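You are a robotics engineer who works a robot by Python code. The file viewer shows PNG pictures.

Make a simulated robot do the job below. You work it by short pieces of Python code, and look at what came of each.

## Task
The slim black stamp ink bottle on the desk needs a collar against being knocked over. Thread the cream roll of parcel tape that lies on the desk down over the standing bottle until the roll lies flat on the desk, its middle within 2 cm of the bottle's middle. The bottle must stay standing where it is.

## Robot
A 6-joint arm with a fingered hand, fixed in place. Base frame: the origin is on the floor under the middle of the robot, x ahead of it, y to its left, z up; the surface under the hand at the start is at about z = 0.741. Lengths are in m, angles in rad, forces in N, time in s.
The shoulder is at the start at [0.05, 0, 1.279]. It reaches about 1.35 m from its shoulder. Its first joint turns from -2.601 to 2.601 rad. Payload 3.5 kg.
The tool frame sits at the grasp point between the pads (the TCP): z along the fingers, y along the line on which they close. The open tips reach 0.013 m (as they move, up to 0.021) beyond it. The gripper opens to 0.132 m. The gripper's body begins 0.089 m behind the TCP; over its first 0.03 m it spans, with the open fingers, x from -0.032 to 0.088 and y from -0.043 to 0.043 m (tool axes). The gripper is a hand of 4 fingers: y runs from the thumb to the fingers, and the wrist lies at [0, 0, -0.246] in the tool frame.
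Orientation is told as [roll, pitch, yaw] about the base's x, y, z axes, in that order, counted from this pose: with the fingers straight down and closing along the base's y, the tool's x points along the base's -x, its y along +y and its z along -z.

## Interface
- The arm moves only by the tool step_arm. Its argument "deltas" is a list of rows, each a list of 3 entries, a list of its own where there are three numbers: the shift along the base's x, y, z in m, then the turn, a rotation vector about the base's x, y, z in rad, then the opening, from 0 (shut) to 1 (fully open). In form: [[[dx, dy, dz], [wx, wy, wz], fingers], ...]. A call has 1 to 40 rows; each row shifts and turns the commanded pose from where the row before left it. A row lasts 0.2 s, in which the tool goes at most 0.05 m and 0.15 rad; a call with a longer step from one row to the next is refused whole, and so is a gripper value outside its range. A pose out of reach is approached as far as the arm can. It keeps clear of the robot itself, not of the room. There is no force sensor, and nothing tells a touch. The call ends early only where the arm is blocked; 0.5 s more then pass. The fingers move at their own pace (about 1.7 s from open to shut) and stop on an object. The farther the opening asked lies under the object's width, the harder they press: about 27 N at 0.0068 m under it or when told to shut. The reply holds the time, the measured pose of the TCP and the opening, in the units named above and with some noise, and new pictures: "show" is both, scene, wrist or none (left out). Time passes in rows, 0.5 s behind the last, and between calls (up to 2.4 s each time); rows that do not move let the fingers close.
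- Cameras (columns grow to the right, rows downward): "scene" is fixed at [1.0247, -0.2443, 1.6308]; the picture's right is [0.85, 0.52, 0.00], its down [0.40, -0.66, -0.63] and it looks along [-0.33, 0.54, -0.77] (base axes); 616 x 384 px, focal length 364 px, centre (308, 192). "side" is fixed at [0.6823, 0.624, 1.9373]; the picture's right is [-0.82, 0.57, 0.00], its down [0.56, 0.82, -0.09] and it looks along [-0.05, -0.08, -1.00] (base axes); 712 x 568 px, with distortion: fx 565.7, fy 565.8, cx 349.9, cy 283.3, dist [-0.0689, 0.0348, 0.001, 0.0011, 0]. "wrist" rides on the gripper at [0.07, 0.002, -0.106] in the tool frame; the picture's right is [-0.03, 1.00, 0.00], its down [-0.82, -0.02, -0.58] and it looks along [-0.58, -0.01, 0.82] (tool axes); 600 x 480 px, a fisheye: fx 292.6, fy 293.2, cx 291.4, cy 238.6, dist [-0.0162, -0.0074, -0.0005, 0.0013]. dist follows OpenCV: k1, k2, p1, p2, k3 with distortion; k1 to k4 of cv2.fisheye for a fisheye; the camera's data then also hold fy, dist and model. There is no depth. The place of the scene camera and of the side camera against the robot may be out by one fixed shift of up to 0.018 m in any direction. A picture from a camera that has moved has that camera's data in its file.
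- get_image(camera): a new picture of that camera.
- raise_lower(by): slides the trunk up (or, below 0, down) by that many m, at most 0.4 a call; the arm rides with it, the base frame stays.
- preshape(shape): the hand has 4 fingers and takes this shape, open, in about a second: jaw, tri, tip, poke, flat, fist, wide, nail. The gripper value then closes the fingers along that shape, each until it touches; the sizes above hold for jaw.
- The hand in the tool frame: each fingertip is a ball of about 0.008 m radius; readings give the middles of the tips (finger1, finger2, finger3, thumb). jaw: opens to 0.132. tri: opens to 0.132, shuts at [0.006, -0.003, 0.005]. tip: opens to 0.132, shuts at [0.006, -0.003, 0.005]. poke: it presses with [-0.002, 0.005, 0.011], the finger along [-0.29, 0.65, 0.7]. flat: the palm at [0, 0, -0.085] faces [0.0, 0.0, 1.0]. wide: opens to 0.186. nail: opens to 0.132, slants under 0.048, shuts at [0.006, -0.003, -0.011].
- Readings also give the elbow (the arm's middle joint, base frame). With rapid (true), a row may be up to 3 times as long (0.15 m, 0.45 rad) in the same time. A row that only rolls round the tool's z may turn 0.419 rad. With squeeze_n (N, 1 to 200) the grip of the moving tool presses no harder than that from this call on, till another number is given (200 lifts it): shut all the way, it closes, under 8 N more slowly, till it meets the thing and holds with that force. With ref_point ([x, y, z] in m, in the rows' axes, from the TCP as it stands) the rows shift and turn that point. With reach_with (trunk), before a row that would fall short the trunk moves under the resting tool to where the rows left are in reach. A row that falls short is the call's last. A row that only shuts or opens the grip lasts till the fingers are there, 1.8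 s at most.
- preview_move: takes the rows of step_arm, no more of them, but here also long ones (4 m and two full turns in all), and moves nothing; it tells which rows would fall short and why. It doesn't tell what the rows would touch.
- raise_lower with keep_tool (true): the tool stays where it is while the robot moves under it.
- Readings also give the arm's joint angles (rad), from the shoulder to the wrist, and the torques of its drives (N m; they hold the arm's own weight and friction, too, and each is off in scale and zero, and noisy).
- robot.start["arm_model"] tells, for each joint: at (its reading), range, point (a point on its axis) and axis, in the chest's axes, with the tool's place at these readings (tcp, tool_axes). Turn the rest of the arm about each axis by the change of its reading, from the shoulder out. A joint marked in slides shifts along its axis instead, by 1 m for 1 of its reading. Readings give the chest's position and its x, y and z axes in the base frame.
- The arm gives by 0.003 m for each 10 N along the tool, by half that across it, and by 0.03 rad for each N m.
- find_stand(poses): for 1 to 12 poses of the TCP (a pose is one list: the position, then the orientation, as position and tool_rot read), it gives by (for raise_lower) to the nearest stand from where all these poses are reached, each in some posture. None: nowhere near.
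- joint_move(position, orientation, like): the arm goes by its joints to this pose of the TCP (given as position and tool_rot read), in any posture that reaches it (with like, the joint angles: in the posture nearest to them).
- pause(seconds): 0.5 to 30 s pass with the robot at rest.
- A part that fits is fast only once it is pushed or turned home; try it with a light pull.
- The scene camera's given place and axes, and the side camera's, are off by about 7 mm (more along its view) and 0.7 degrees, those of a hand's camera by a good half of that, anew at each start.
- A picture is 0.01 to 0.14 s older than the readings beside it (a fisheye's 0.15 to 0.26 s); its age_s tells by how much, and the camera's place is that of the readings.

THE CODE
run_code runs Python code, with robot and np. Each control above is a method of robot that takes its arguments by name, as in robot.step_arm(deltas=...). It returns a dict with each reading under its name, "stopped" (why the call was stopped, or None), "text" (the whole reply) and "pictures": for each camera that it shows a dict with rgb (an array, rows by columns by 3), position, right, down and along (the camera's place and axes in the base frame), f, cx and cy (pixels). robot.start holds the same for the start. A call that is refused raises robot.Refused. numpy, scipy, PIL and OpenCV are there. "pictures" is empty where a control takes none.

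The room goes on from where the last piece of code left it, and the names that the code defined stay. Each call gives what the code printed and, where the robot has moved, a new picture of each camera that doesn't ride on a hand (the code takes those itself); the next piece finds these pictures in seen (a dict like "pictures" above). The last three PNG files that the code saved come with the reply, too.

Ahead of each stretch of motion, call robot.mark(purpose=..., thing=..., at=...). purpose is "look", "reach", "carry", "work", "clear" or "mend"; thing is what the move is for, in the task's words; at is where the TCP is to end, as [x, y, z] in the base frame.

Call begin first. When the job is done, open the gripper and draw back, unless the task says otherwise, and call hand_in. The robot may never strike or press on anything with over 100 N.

Request:
begin()

```text
The code runs in /workdir/runs/start0.
t: 0.0
position: [0.2945, 0.6354, 1.0331]
tool_rot: [0.001, 0.001, 0.002]
gripper_width: 0.1318
shape: jaw
fingertips: [[0.0178, 0.0737, 0.0054], [-0.0178, 0.0737, 0.0051], [-0.018, -0.0739, 0.0055], [0.0177, -0.0744, 0.0051]]
joint angles: [-1.204, 0.0, 0.099, 0.099, 0.0, -1.571, -0.367]
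joint torques: [-0.11, 0.02, -0.03, 0.01, 0.03, -0.03, 0.0]
elbow: [0.2603, 0.5431, 1.2784]
trunk travel left (down, up): [-0.944, 0.026]
chest position: [-0.0007, -0.001, 1.2793]
chest axes: [[1.0, -0.0002, 0.0], [0.0002, 1.0, 0.0], [0.0, 0.0, 1.0]]
at 0 s; pictures: scene, side
```

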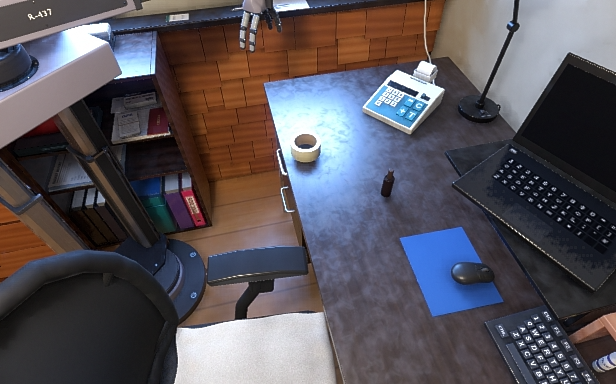

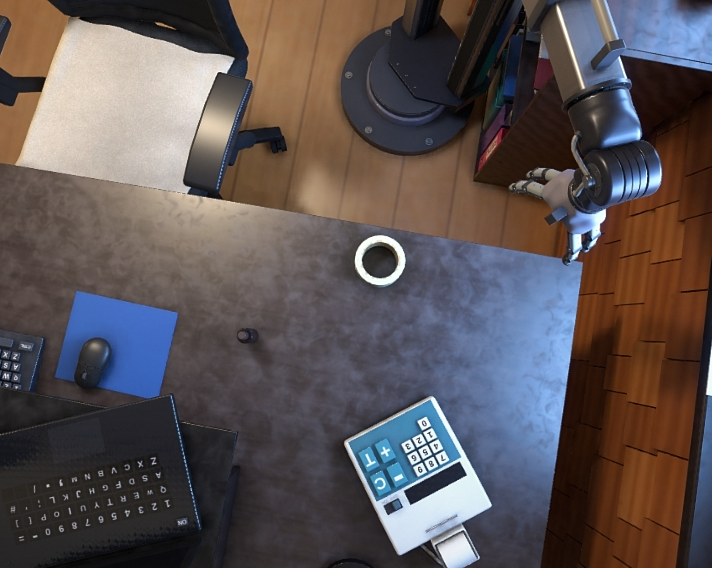

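```python
import numpy as np, cv2
from PIL import Image
S=robot.start
print(S.keys())
for k,v in S['pictures'].items():
    print(k,{a:b for a,b in v.items() if a!='rgb'})
print(S['arm_model'])
print(S['text'])
sc=S['pictures']['scene']['rgb']; sd=S['pictures']['side']['rgb']
def crop(im,x0,y0,x1,y1,s,name):
    Image.fromarray(im[y0:y1,x0:x1]).resize(((x1-x0)*s,(y1-y0)*s),Image.BICUBIC).save(name)
crop(sc,280,120,410,210,8,'a.png')
crop(sd,220,220,420,360,6,'b.png')
w=robot.get_image(camera='wrist')
print(w.keys())
Image.fromarray(w['pictures']['wrist']['rgb']).save('c.png')
print({a:b for a,b in w['pictures']['wrist'].items() if a!='rgb'})
```

```text
dict_keys(['stopped', 'text', 't', 'position', 'tool_rot', 'gripper_width', 'shape', 'fingertips', 'joint angles', 'joint torques', 'elbow', 'trunk travel left (down, up)', 'chest position', 'chest axes', 'pictures', 'arm_model'])
scene {'position': array([ 1.0247, -0.2443,  1.6308]), 'right': array([0.8545, 0.5195, 0.    ]), 'down': array([ 0.402 , -0.6611, -0.6335]), 'along': array([-0.3291,  0.5413, -0.7737]), 'f': 364.2, 'cx': 308.0, 'cy': 192.0, 'age_s': 0.099}
wrist {'position': array([0.226 , 0.6371, 1.1387]), 'right': array([2.610e-02, 9.997e-01, 1.000e-04]), 'down': array([ 0.8157, -0.0213,  0.578 ]), 'along': array([ 0.5778, -0.0151, -0.816 ]), 'f': 292.6, 'cx': 291.4, 'cy': 238.6, 'fy': 293.2, 'dist': array([-0.0162, -0.0074, -0.0005,  0.0013]), 'model': 'fisheye', 'age_s': 0.206}
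side {'position': array([0.6823, 0.624 , 1.9373]), 'right': array([-0.8239,  0.5667,  0.    ]), 'down': array([ 0.5642,  0.8202, -0.0949]), 'along': array([-0.0538, -0.0782, -0.9955]), 'f': 565.7, 'cx': 349.9, 'cy': 283.3, 'fy': 565.8, 'dist': array([-0.0689,  0.0348,  0.001 ,  0.0011,  0.    ]), 'model': 'radial', 'age_s': 0.123}
{'at': [-1.20358, 0.0, 0.10018, 0.10018, 0.0, -1.5708, -0.36704], 'range': [[-2.56563, 2.56563], [0.0, 0.0], [0.0, 0.31416], [0.0, 0.31416], [-2.86234, 2.86234], [-2.00713, 2.00713], [-3.00197, 3.00197]], 'point': [[0.05, 0.0, -0.11], [0.05, 0.0, 0.0], [0.2152, 0.4295, 0.0], [0.2584, 0.5417, 0.0], [0.2584, 0.5417, 0.0], [0.2943, 0.6351, 0.0], [0.2943, 0.6351, -0.065]], 'axis': [[0.0, 0.0, -1.0], [0.0, 0.0, 0.0], [0.359, 0.9334, 0.0], [0.359, 0.9334, 0.0], [0.359, 0.9334, 0.0], [0.9333, -0.359, 0.0], [0.0, 0.0, -1.0]], 'slides': [False, False, True, True, False, False, False], 'tcp': [0.2943, 0.6351, -0.2463], 'tool_axes': [[-1.0, 0.0002, 0.0], [0.0002, 1.0, 0.0], [0.0, 0.0, -1.0]]}
t: 0.0
position: [0.2945, 0.6354, 1.0331]
tool_rot: [0.001, 0.001, 0.002]
gripper_width: 0.1318
shape: jaw
fingertips: [[0.0178, 0.0737, 0.0054], [-0.0178, 0.0737, 0.0051], [-0.018, -0.0739, 0.0055], [0.0177, -0.0744, 0.0051]]
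joint angles: [-1.204, 0.0, 0.099, 0.099, 0.0, -1.571, -0.367]
joint torques: [-0.11, 0.02, -0.03, 0.01, 0.03, -0.03, 0.0]
elbow: [0.2603, 0.5431, 1.2784]
trunk travel left (down, up): [-0.944, 0.026]
chest position: [-0.0007, -0.001, 1.2793]
chest axes: [[1.0, -0.0002, 0.0], [0.0002, 1.0, 0.0], [0.0, 0.0, 1.0]]
dict_keys(['stopped', 'text', 'taken', 'pictures'])
{'position': array([0.226 , 0.6371, 1.1387]), 'right': array([2.610e-02, 9.997e-01, 1.000e-04]), 'down': array([ 0.8157, -0.0213,  0.578 ]), 'along': array([ 0.5778, -0.0151, -0.816 ]), 'f': 292.6, 'cx': 291.4, 'cy': 238.6, 'fy': 293.2, 'dist': array([-0.0162, -0.0074, -0.0005,  0.0013]), 'model': 'fisheye', 'age_s': 0.206}
at 0 s; pictures: a.png, b.png, c.png
```

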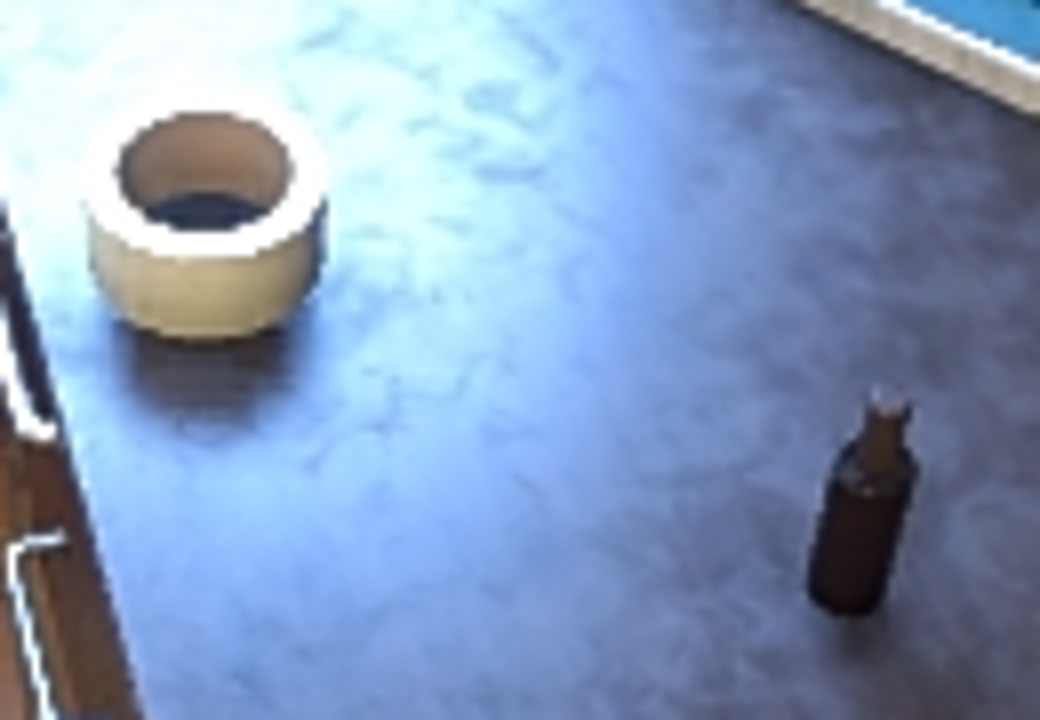

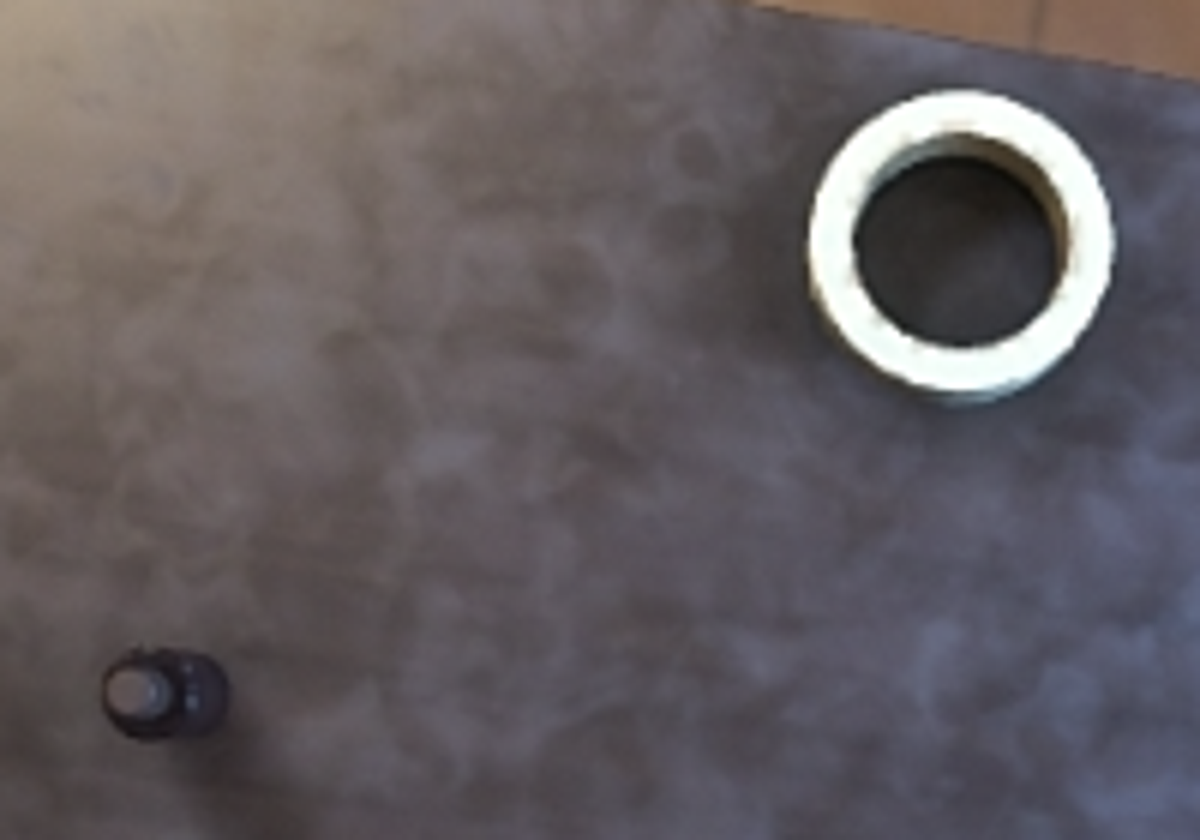

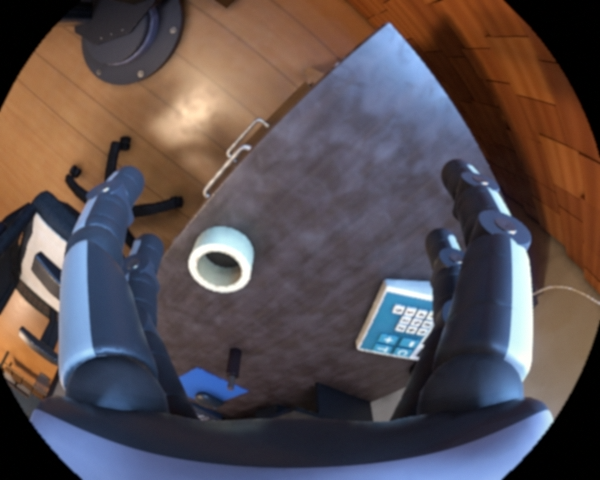

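```python
def basis(c): return np.array([c['right'],c['down'],c['along']],float)
def ray(c,u,v):
    f=c['f'];fy=c.get('fy',f)
    K=np.array([[f,0,c['cx']],[0,fy,c['cy']],[0,0,1.]])
    p=np.array([[[u,v]]],float)
    m=c.get('model')
    if m=='fisheye':
        xd=(u-c['cx'])/f; yd=(v-c['cy'])/fy; rd=np.hypot(xd,yd); k=c['dist']; t=rd
        for _ in range(20):
            t=rd/(1+k[0]*t**2+k[1]*t**4+k[2]*t**6+k[3]*t**8)
        d=np.array([np.sin(t)*xd/rd,np.sin(t)*yd/rd,np.cos(t)])
    elif m=='radial':
        q=cv2.undistortPoints(p,K,np.array(c['dist']))[0,0]; d=np.array([q[0],q[1],1])
    else: d=np.array([(u-c['cx'])/f,(v-c['cy'])/f,1])
    d=basis(c).T@d
    return d/np.linalg.norm(d)
def proj(c,P):
    P=np.atleast_2d(P); q=(P-c['position'])@basis(c).T
    f=c['f'];fy=c.get('fy',f); m=c.get('model')
    if m=='fisheye':
        r=np.hypot(q[:,0],q[:,1]); t=np.arctan2(r,q[:,2]);k=c['dist']
        td=t*(1+k[0]*t**2+k[1]*t**4+k[2]*t**6+k[3]*t**8)
        x=td*q[:,0]/r;y=td*q[:,1]/r
    else:
        x=q[:,0]/q[:,2];y=q[:,1]/q[:,2]
        if m=='radial':
            k1,k2,p1,p2,k3=c['dist'];r2=x*x+y*y;g=1+k1*r2+k2*r2*r2+k3*r2**3
            x,y=x*g+2*p1*x*y+p2*(r2+2*x*x),y*g+p1*(r2+2*y*y)+2*p2*x*y
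    return np.c_[f*x+c['cx'],fy*y+c['cy']]
def onz(c,u,v,z):
    d=ray(c,u,v);return c['position']+d*(z-c['position'][2])/d[2]
def tri(obs):
    A=np.zeros((3,3));b=np.zeros(3)
    for c,u,v in obs:
        d=ray(c,u,v);M=np.eye(3)-np.outer(d,d);A+=M;b+=M@c['position']
    P=np.linalg.solve(A,b)
    return P,[ (proj(c,P)[0]-[u,v]).round(1) for c,u,v in obs]
C=S['pictures']['scene'];D=S['pictures']['side'];W0=w['pictures']['wrist']
def px(x0,y0,s,u,v): return (x0+(u+.5)/s-.5,y0+(v+.5)/s-.5)
rs=px(280,120,8,205,172); rd=px(220,220,6,961,241)
print('roll top',tri([(C,*rs),(D,*rd)]))
bs=px(280,120,8,889,402); bd=px(220,220,6,136,692)
print('bottle top',tri([(C,*bs),(D,*bd)]))
print('bottle base',onz(C,*px(280,120,8,845,590),.741),onz(D,*px(220,220,6,188,692),.741))
print('corner',tri([(C,264.5,84),(D,582,263),(W0,389,23)]),tri([(C,264.5,84),(D,582,263)]))
for z in (.78,.79):
  print([onz(D,*px(220,220,6,u,241),z) for u in (808,853,1070,1115)])
crop(W0['rgb'],170,210,290,410,6,'c.png')
```

```text
roll top (array([0.54297897, 0.52878814, 0.78961441]), [array([-0.2, -0. ]), array([-0.1,  0.2])])
bottle top (array([0.8526028 , 0.50326691, 0.84451026]), [array([-0.5, -0. ]), array([-0.5,  0.6])])
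bottle base [0.85665368 0.49991346 0.741     ] [0.85195008 0.50169945 0.741     ]
corner (array([0.17611716, 0.77758785, 0.73450715]), [array([-2.9,  0.9]), array([ 0.8, -0.6]), array([6.5, 7.7])]) (array([0.18627725, 0.77813444, 0.74348796]), [array([-1. , -0.3]), array([-1.1,  1.7])])
[array([0.58469723, 0.49795881, 0.78      ]), array([0.57194595, 0.50672911, 0.78      ]), array([0.51042232, 0.54901776, 0.78      ]), array([0.4976508 , 0.55779072, 0.78      ])]
[array([0.58554059, 0.49904791, 0.79      ]), array([0.5728995 , 0.50774243, 0.79      ]), array([0.51190748, 0.54966566, 0.79      ]), array([0.49924632, 0.55836283, 0.79      ])]
at 0 s; pictures: c.png
```

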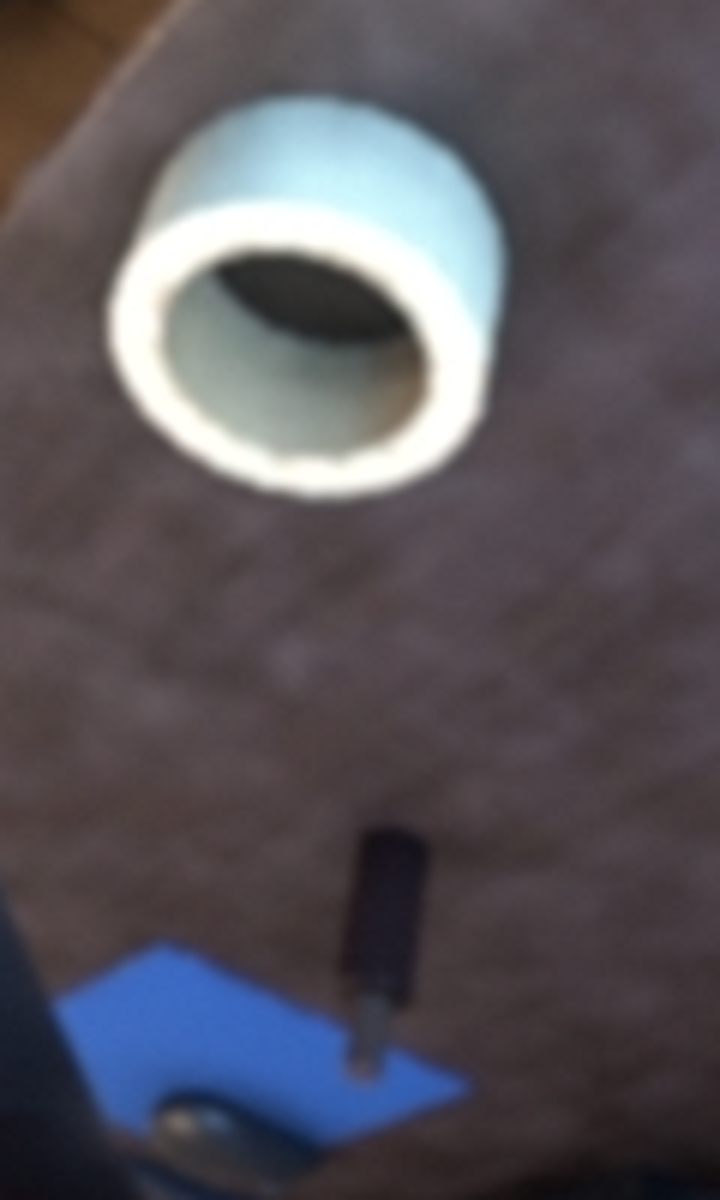

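```python
p0=np.array(S['position'])
for tgt in ([0.543,0.529,0.90],[0.543,0.529,0.78],[0.853,0.502,0.78],[0.543,0.529,1.0]):
    r=robot.preview_move(deltas=[[list(np.array(tgt)-p0),[0,0,0],1.0]])
    print(tgt,r['text'])
print(robot.find_stand(poses=[[[0.543,0.529,0.78],[0,0,0]],[[0.853,0.502,0.78],[0,0,0]],[[0.853,0.502,0.91],[0,0,0]]])['text'])
Image.fromarray(sc).resize((1848,1152),Image.BICUBIC).save('a.png')
Image.fromarray(sd).resize((1424,1136),Image.BICUBIC).save('b.png')
Image.fromarray(W0['rgb']).resize((1200,960),Image.BICUBIC).save('c.png')
```

```text
[0.543, 0.529, 0.9] would fall short: row 1 (row 1: the arm can't take that pose from this posture; short by 0.299 m and 0.0 rad; no clear posture reaches the last pose from here; with reach_with the robot looks for a place from which the rows are in reach)
fingertips at the last pose, as now bent (base frame): [[0.525, 0.603, 0.895], [0.561, 0.603, 0.895], [0.561, 0.455, 0.895], [0.525, 0.455, 0.895]]
[0.543, 0.529, 0.78] would fall short: row 1 (row 1: the arm can't take that pose from this posture; short by 0.369 m and 0.0 rad; no clear posture reaches the last pose from here; with reach_with the robot looks for a place from which the rows are in reach)
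fingertips at the last pose, as now bent (base frame): [[0.525, 0.603, 0.775], [0.561, 0.603, 0.775], [0.561, 0.455, 0.775], [0.525, 0.455, 0.775]]
[0.853, 0.502, 0.78] would fall short: row 1 (row 1: the arm can't take that pose from this posture; short by 0.625 m and 0.0 rad; no clear posture reaches the last pose from here; with reach_with the robot looks for a place from which the rows are in reach)
fingertips at the last pose, as now bent (base frame): [[0.835, 0.576, 0.775], [0.871, 0.576, 0.775], [0.871, 0.428, 0.775], [0.835, 0.428, 0.775]]
[0.543, 0.529, 1.0] would fall short: row 1 (row 1: the arm can't take that pose from this posture; short by 0.25 m and 0.0 rad; no clear posture reaches the last pose from here; with reach_with the robot looks for a place from which the rows are in reach)
fingertips at the last pose, as now bent (base frame): [[0.525, 0.603, 0.995], [0.561, 0.603, 0.995], [0.561, 0.455, 0.995], [0.525, 0.455, 0.995]]
Traceback (most recent call last):
  File "code3", line 6, in <module>
    print(robot.find_stand(poses=[[[0.543,0.529,0.78],[0,0,0]],[[0.853,0.502,0.78],[0,0,0]],[[0.853,0.502,0.91],[0,0,0]]])['text'])
          ~~~~~~~~~~~~~~~~^^^^^^^^^^^^^^^^^^^^^^^^^^^^^^^^^^^^^^^^^^^^^^^^^^^^^^^^^^^^^^^^^^^^^^^^^^^^^^^^^^^^^^^^^^^^^^^^
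Refused: a pose must be a list of 6 entries
at 0 s; pictures: scene, side
```

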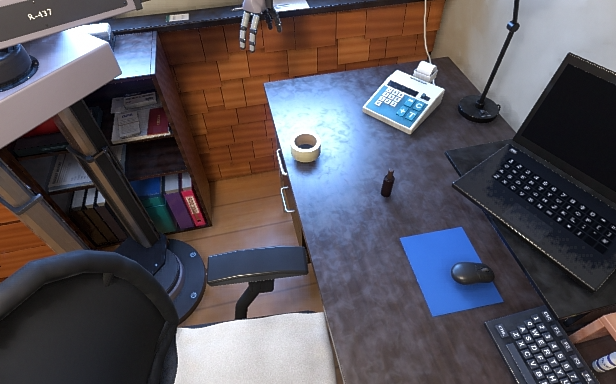

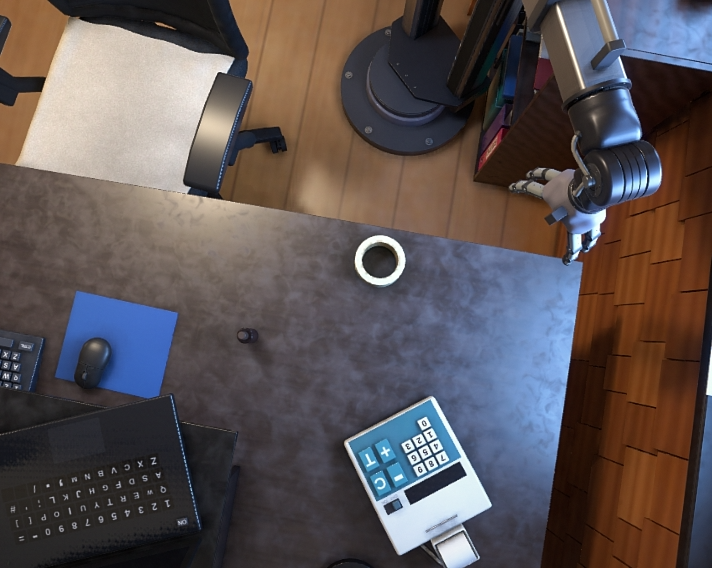

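```python
for d in ([0.2485,-0.106,0],[0.558,-0.133,0],[0,0,-0.005],[0,0,-0.01],[0,0,-0.02],[0,0,-0.03],[0,0,-0.05],[0,0,0.02]):
    r=robot.preview_move(deltas=[[d,[0,0,0],1.0]])
    print(d,r['text'].split('\n')[0])
for ps in ([[0.543,0.529,0.78,0,0,0]],[[0.543,0.529,0.78,0,0,0],[0.853,0.502,0.78,0,0,0]],[[0.543,0.529,0.78,0,0,0],[0.853,0.502,0.91,0,0,0]]):
    print(robot.find_stand(poses=ps))
Image.fromarray(sc).resize((1848,1152),Image.BICUBIC).save('a.png')
Image.fromarray(sd).resize((1424,1136),Image.BICUBIC).save('b.png')
Image.fromarray(W0['rgb']).resize((1200,960),Image.BICUBIC).save('c.png')
import inspect
print([m for m in dir(robot) if not m.startswith('_')])
for m in ('step_arm','raise_lower','preview_move','joint_move'):
    try: print(m,inspect.signature(getattr(robot,m)),getattr(robot,m).__doc__)
    except Exception as e: print(e)
```

```text
[0.2485, -0.106, 0] every row is in reach
[0.558, -0.133, 0] every row is in reach
[0, 0, -0.005] would fall short: row 1 (row 1: the arm can't take that pose from this posture; short by 0.005 m and 0.0 rad; no clear posture reaches the last pose from here; with reach_with the robot looks for a place from which the rows are in reach)
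[0, 0, -0.01] would fall short: row 1 (row 1: the arm can't take that pose from this posture; short by 0.01 m and 0.0 rad; no clear posture reaches the last pose from here; with reach_with the robot looks for a place from which the rows are in reach)
[0, 0, -0.02] would fall short: row 1 (row 1: the arm can't take that pose from this posture; short by 0.02 m and 0.0 rad; no clear posture reaches the last pose from here; with reach_with the robot looks for a place from which the rows are in reach)
[0, 0, -0.03] would fall short: row 1 (row 1: the arm can't take that pose from this posture; short by 0.029 m and 0.0 rad; no clear posture reaches the last pose from here; with reach_with the robot looks for a place from which the rows are in reach)
[0, 0, -0.05] would fall short: row 1 (row 1: the arm can't take that pose from this posture; short by 0.049 m and 0.0 rad; the last pose is in reach with the trunk moved by -0.05 m; with reach_with the robot looks for a place from which the rows are in reach)
[0, 0, 0.02] would fall short: row 1 (row 1: the arm can't take that pose from this posture; short by 0.02 m and 0.0 rad; no clear posture reaches the last pose from here; with reach_with the robot looks for a place from which the rows are in reach)
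{'stopped': None, 'text': 'by: None', 'by': None, 'pictures': {}}
{'stopped': None, 'text': 'by: None', 'by': None, 'pictures': {}}
{'stopped': None, 'text': 'by: None', 'by': None, 'pictures': {}}
['Refused', 'start']
step_arm (**given) None
raise_lower (**given) None
preview_move (**given) None
joint_move (**given) None
at 0 s; pictures: scene, side, a.png, b.png, c.png
```

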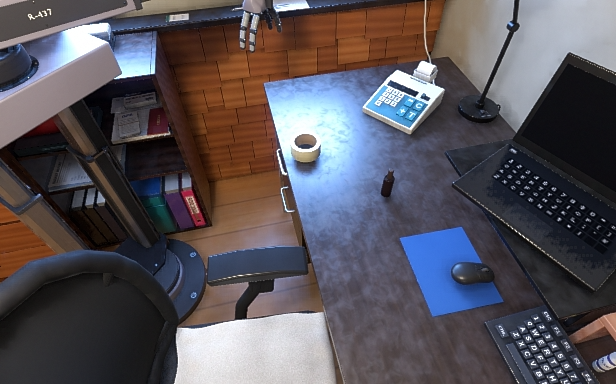

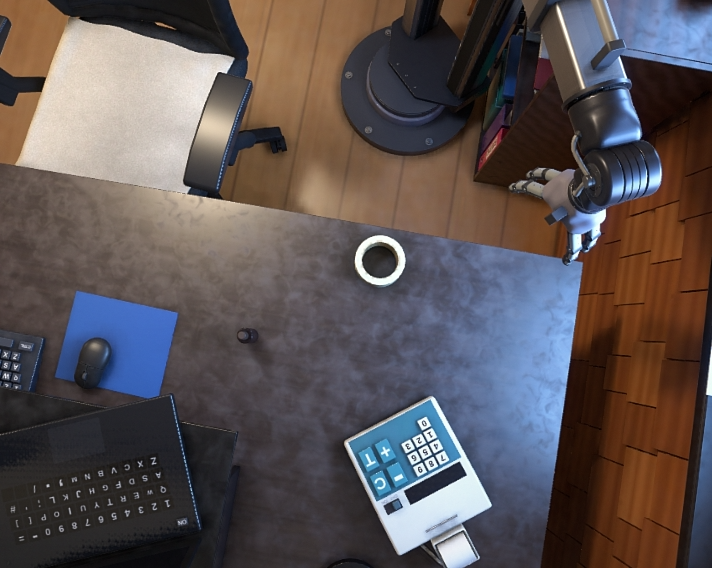

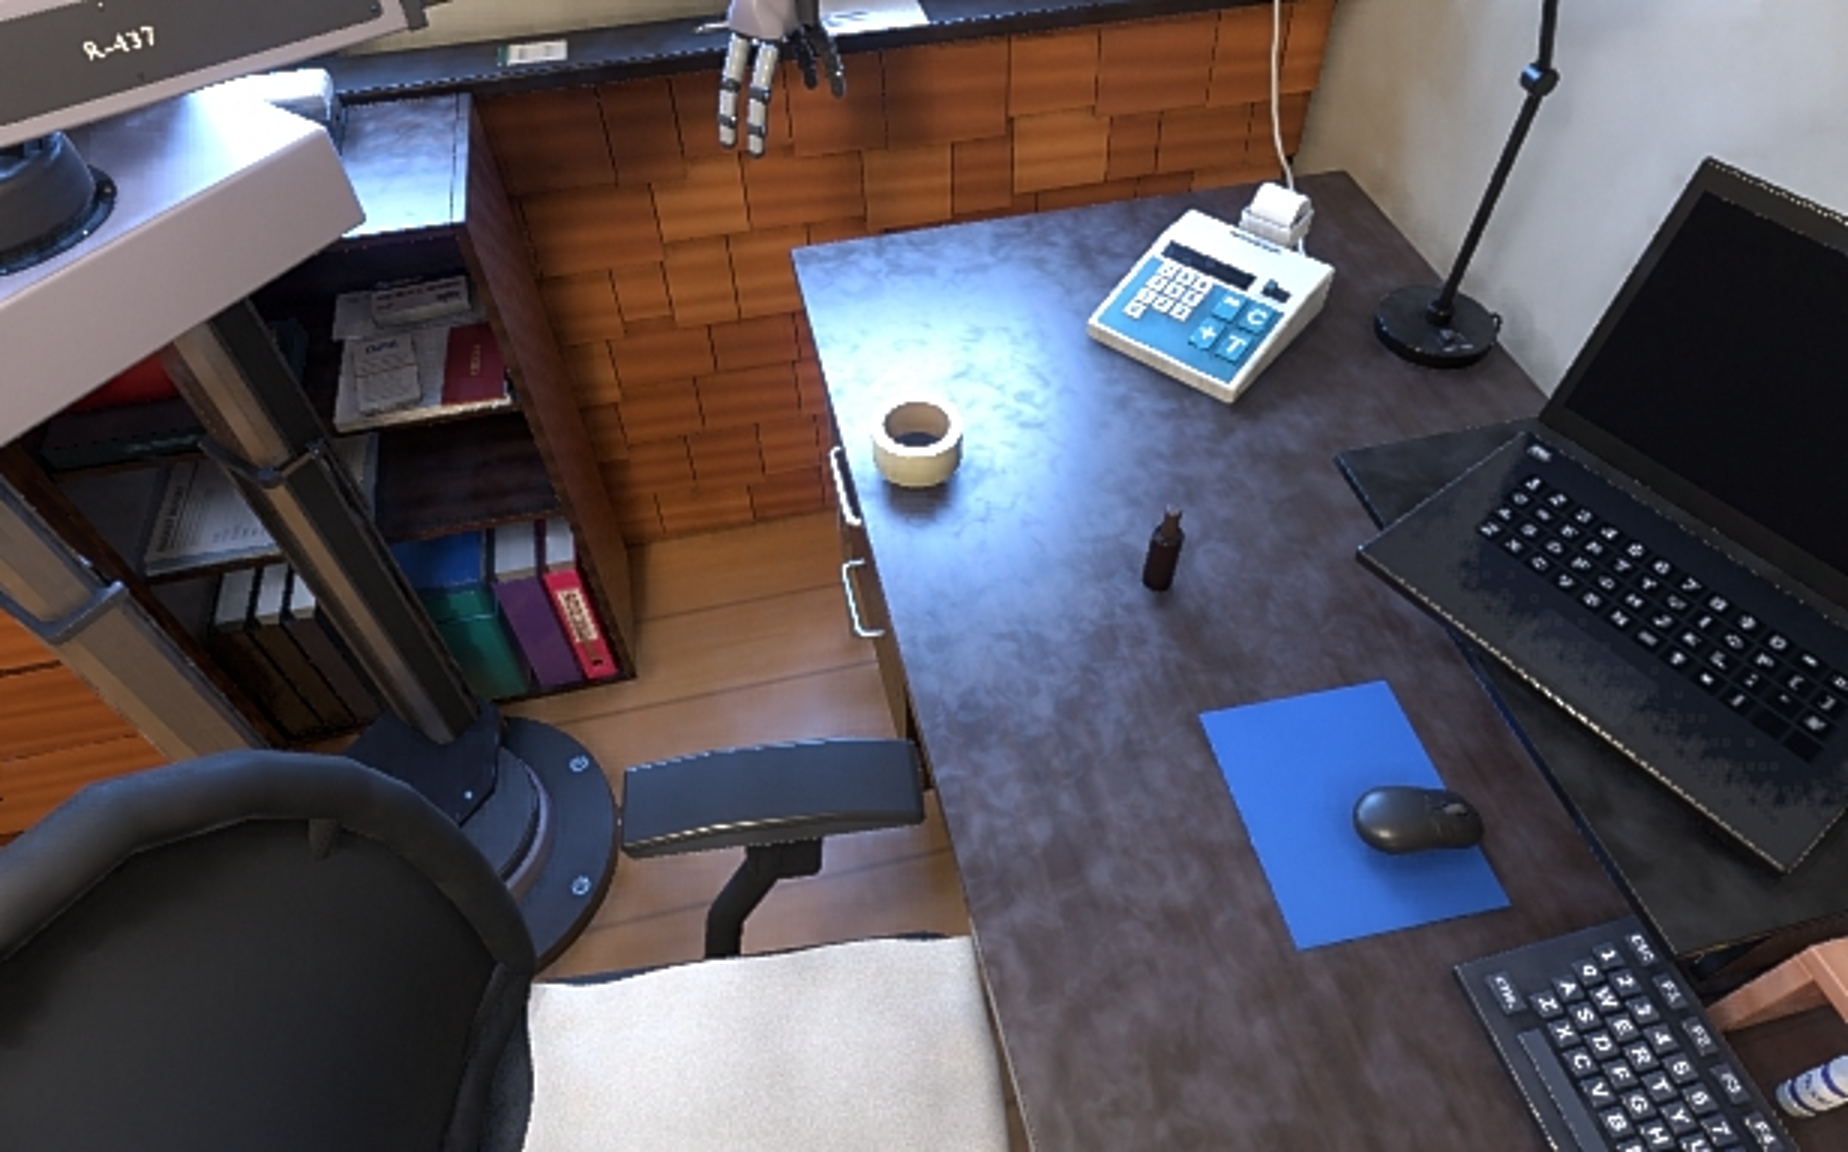

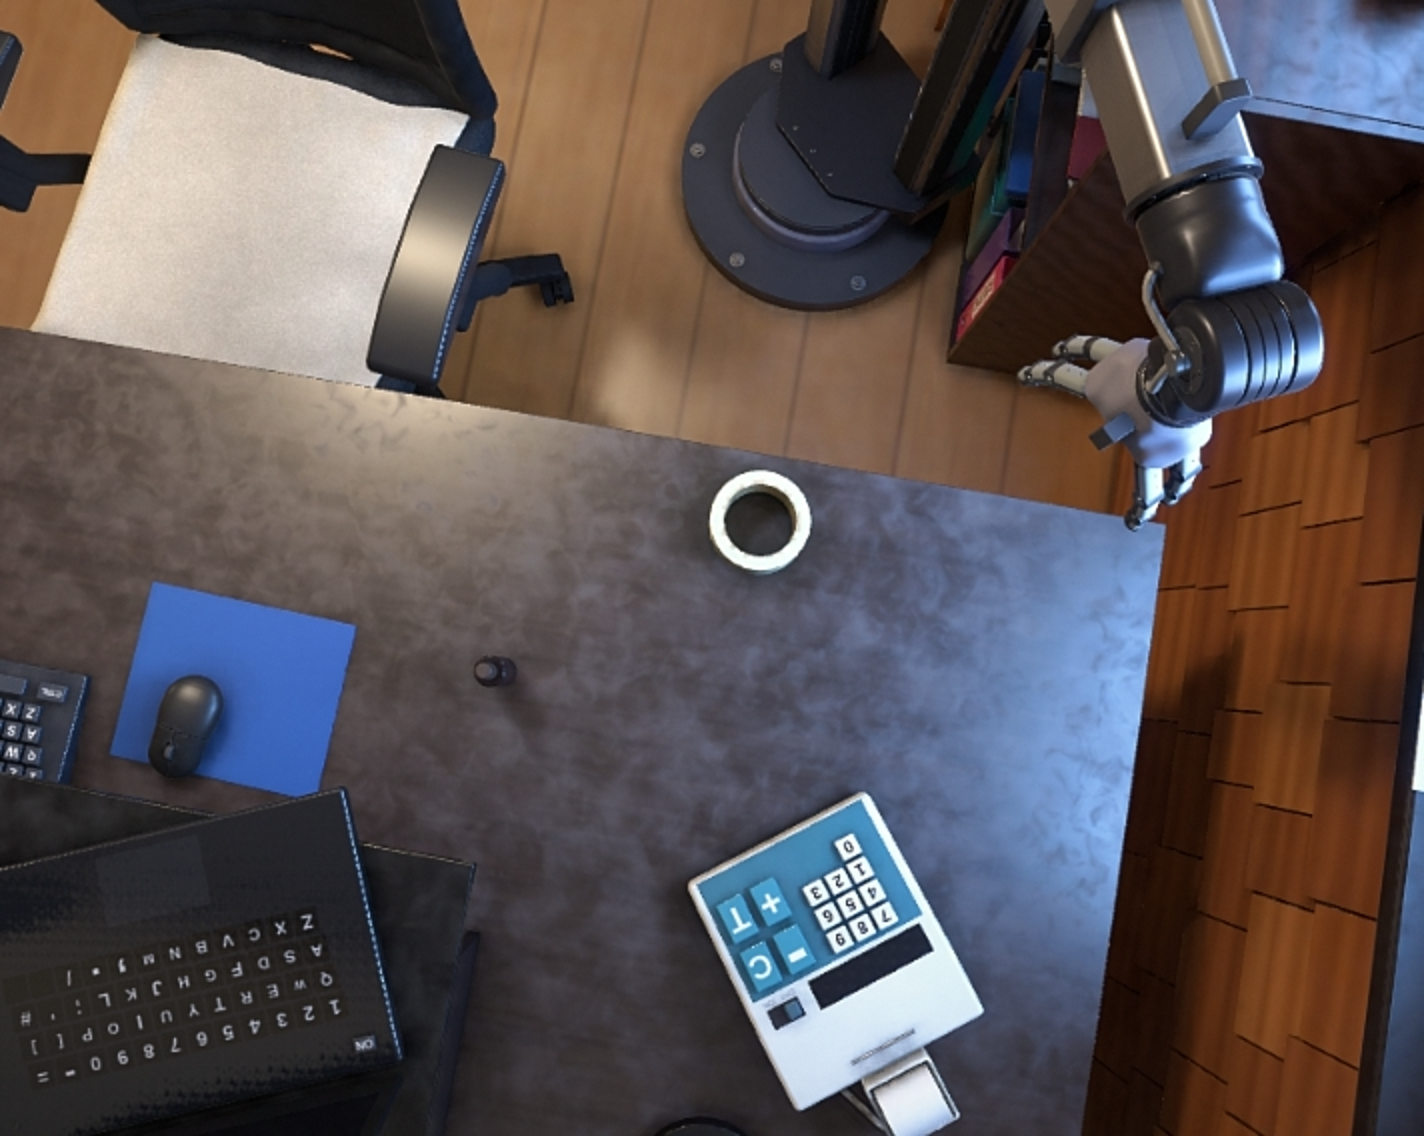

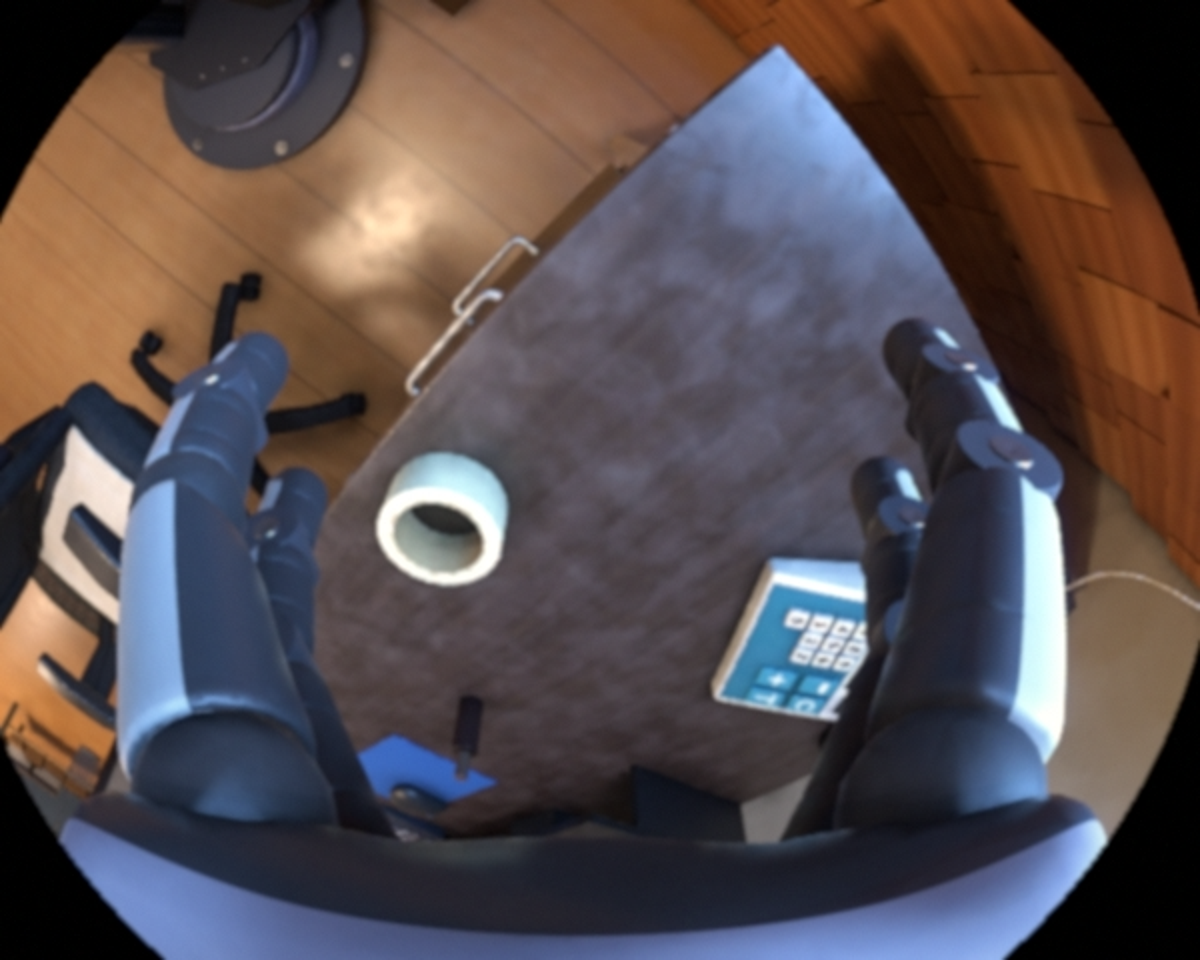

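```python
np.set_printoptions(precision=4,suppress=True)
A=lambda u,v:px(0,0,3,u,v)
B=lambda u,v:px(0,0,2,u,v)
print('bookcase foot',tri([(C,*A(634,677)),(D,*B(949,361))]))
foot=onz(D,*B(949,361),0);print(foot)
for z in (.7,.75,.8,.85,.9,.95): print(z,onz(C,*A(466,224),z),onz(C,*A(468,93),z),onz(D,*B(1424,142),z),onz(D,*B(1250,113),z))
print('laptop corner',tri([(C,*A(1358,551)),(D,*B(343,789))]))
print('riser corner',tri([(C,*A(1337,457)),(D,*B(475,865))]))
print('platform')
for z in (1.0,1.05,1.1,1.13,1.16):
    print(z,onz(C,*A(328,130),z),onz(C,*A(365,217),z),onz(C,*A(0,300),z),onz(C,*A(0,445),z),onz(C,*A(215,88),z))
print('column',[onz(C,*A(450,735),z) for z in (.1,.15)],[onz(D,*B(915,195),z) for z in (.1,.15)],[onz(D,*B(840,60),z) for z in (.1,.15)])
print('armrest',tri([(C,*A(915,742)),(D,*B(437,385))]))
for z in (.9,1.0,1.1): print('chair back',onz(C,*A(300,755),z))
print(proj(C,[[0.05,0,1.169],[0.05,0,1.12],[0.05,0,1.279]])*3)
# fingertips check on the fixed cameras
from scipy.spatial.transform import Rotation as Rot
R0=np.diag([-1,1,-1.])
def tipsbase(r):
    R=Rot.from_euler('xyz',r['tool_rot']).as_matrix()@R0
    return np.array(r['position'])+np.array(r['fingertips'])@R.T
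T=tipsbase(S);print(T);print(proj(C,T)*3+1,proj(D,T)*2+.5,proj(W0,T)*2+.5)
```

```text
bookcase foot (array([0.0155, 0.4209, 0.0156]), [array([0.1, 0. ]), array([ 0.1, -0.1])])
[0.0106 0.4195 0.    ]
0.7 [-0.3133  0.6335  0.7   ] [-0.6074  0.9202  0.7   ] [-0.3676  0.5941  0.7   ] [-0.2163  0.4509  0.7   ]
0.75 [-0.2414  0.5864  0.75  ] [-0.5198  0.8576  0.75  ] [-0.3252  0.5953  0.75  ] [-0.18    0.4579  0.75  ]
0.8 [-0.1695  0.5392  0.8   ] [-0.4321  0.7951  0.8   ] [-0.2827  0.5965  0.8   ] [-0.1437  0.4649  0.8   ]
0.85 [-0.0977  0.4921  0.85  ] [-0.3444  0.7325  0.85  ] [-0.2403  0.5977  0.85  ] [-0.1074  0.4719  0.85  ]
0.9 [-0.0258  0.4449  0.9   ] [-0.2567  0.67    0.9   ] [-0.1979  0.599   0.9   ] [-0.0711  0.4788  0.9   ]
0.95 [0.0461 0.3978 0.95  ] [-0.1691  0.6074  0.95  ] [-0.1554  0.6002  0.95  ] [-0.0347  0.4858  0.95  ]
laptop corner (array([1.0227, 0.5225, 0.8672]), [array([-0.8, -0. ]), array([-0.8,  0.9])])
riser corner (array([0.9645, 0.6522, 0.8494]), [array([-1.4,  0. ]), array([-1.4,  1.6])])
platform
1.0 [-0.1528  0.4029  1.    ] [0.0204 0.306  1.    ] [-0.1631  0.0326  1.    ] [ 0.0284 -0.0802  1.    ] [-0.3449  0.3986  1.    ]
1.05 [-0.0595  0.3516  1.05  ] [0.1    0.2624 1.05  ] [-0.0689  0.0106  1.05  ] [ 0.1074 -0.0932  1.05  ] [-0.2364  0.3477  1.05  ]
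1.1 [0.0339 0.3003 1.1   ] [0.1796 0.2188 1.1   ] [ 0.0252 -0.0113  1.1   ] [ 0.1864 -0.1062  1.1   ] [-0.1278  0.2967  1.1   ]
1.13 [0.0899 0.2695 1.13  ] [0.2273 0.1926 1.13  ] [ 0.0817 -0.0245  1.13  ] [ 0.2337 -0.114   1.13  ] [-0.0627  0.2661  1.13  ]
1.16 [0.1459 0.2387 1.16  ] [0.2751 0.1664 1.16  ] [ 0.1382 -0.0377  1.16  ] [ 0.2811 -0.1218  1.16  ] [0.0025 0.2355 1.16  ]
column [array([-0.1119,  0.1446,  0.1   ]), array([-0.0747,  0.1319,  0.15  ])] [array([-0.0781,  0.1625,  0.1   ]), array([-0.0574,  0.175 ,  0.15  ])] [array([-0.1153, -0.1099,  0.1   ]), array([-0.0936, -0.0899,  0.15  ])]
armrest (array([0.741 , 0.2037, 0.7388]), [array([-0.1, -0. ]), array([-0.1,  0.1])])
chair back [ 0.3977 -0.1306  0.9   ]
chair back [ 0.4835 -0.1462  1.    ]
chair back [ 0.5693 -0.1617  1.1   ]
[[ -27.9095  224.3626]
 [  14.6363  280.064 ]
 [-139.6222   78.1071]]
[[0.2765 0.7091 1.0278]
 [0.3121 0.7091 1.0281]
 [0.3126 0.5615 1.0275]
 [0.2769 0.561  1.0279]]
[[796.9448  88.839 ]
 [823.0397  96.7292]
 [742.6431 157.3669]
 [715.1014 147.8676]] [[1165.7065  478.7041]
 [1131.7529  502.8901]
 [1025.3138  357.8538]
 [1059.2808  333.7198]] [[901.6766 371.4096]
 [869.1319 496.1518]
 [305.765  508.1135]
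 [263.5811 388.4226]]
at 0 s; pictures: none, as the robot has not moved
```

```python
crop(sc,0,0,220,130,7,'a.png')
crop(sc,0,100,240,280,6,'b.png')
crop(sd,330,0,712,200,4,'c.png')
print([onz(C,*A(u,v),0.0) for u,v in ((634,677),(500,703),(290,748))])
print([onz(C,*A(u,v),0.925) for u,v in ((466,224),(345,237),(0,445))])
print([onz(D,*B(u,v),0.0) for u,v in ((949,361),(975,200))])
print('desk edge',onz(D,*B(1165,524),.741),onz(D,*B(0,328),.741),onz(D,*B(1085,1130),.741))
```

```text
[array([0.0053, 0.4272, 0.    ]), array([-0.16  ,  0.2622,  0.    ]), array([-0.4005,  0.0096,  0.    ])]
[array([0.0101, 0.4213, 0.925 ]), array([-0.0866,  0.3326,  0.925 ]), array([-0.09  , -0.0607,  0.925 ])]
[array([0.0106, 0.4195, 0.    ]), array([-0.2035,  0.2055,  0.    ])]
desk edge [0.179  0.7749 0.741 ] [ 1.1087 -0.133   0.741 ] [0.6214 1.2358 0.741 ]
at 0 s; pictures: a.png, b.png, c.png
```

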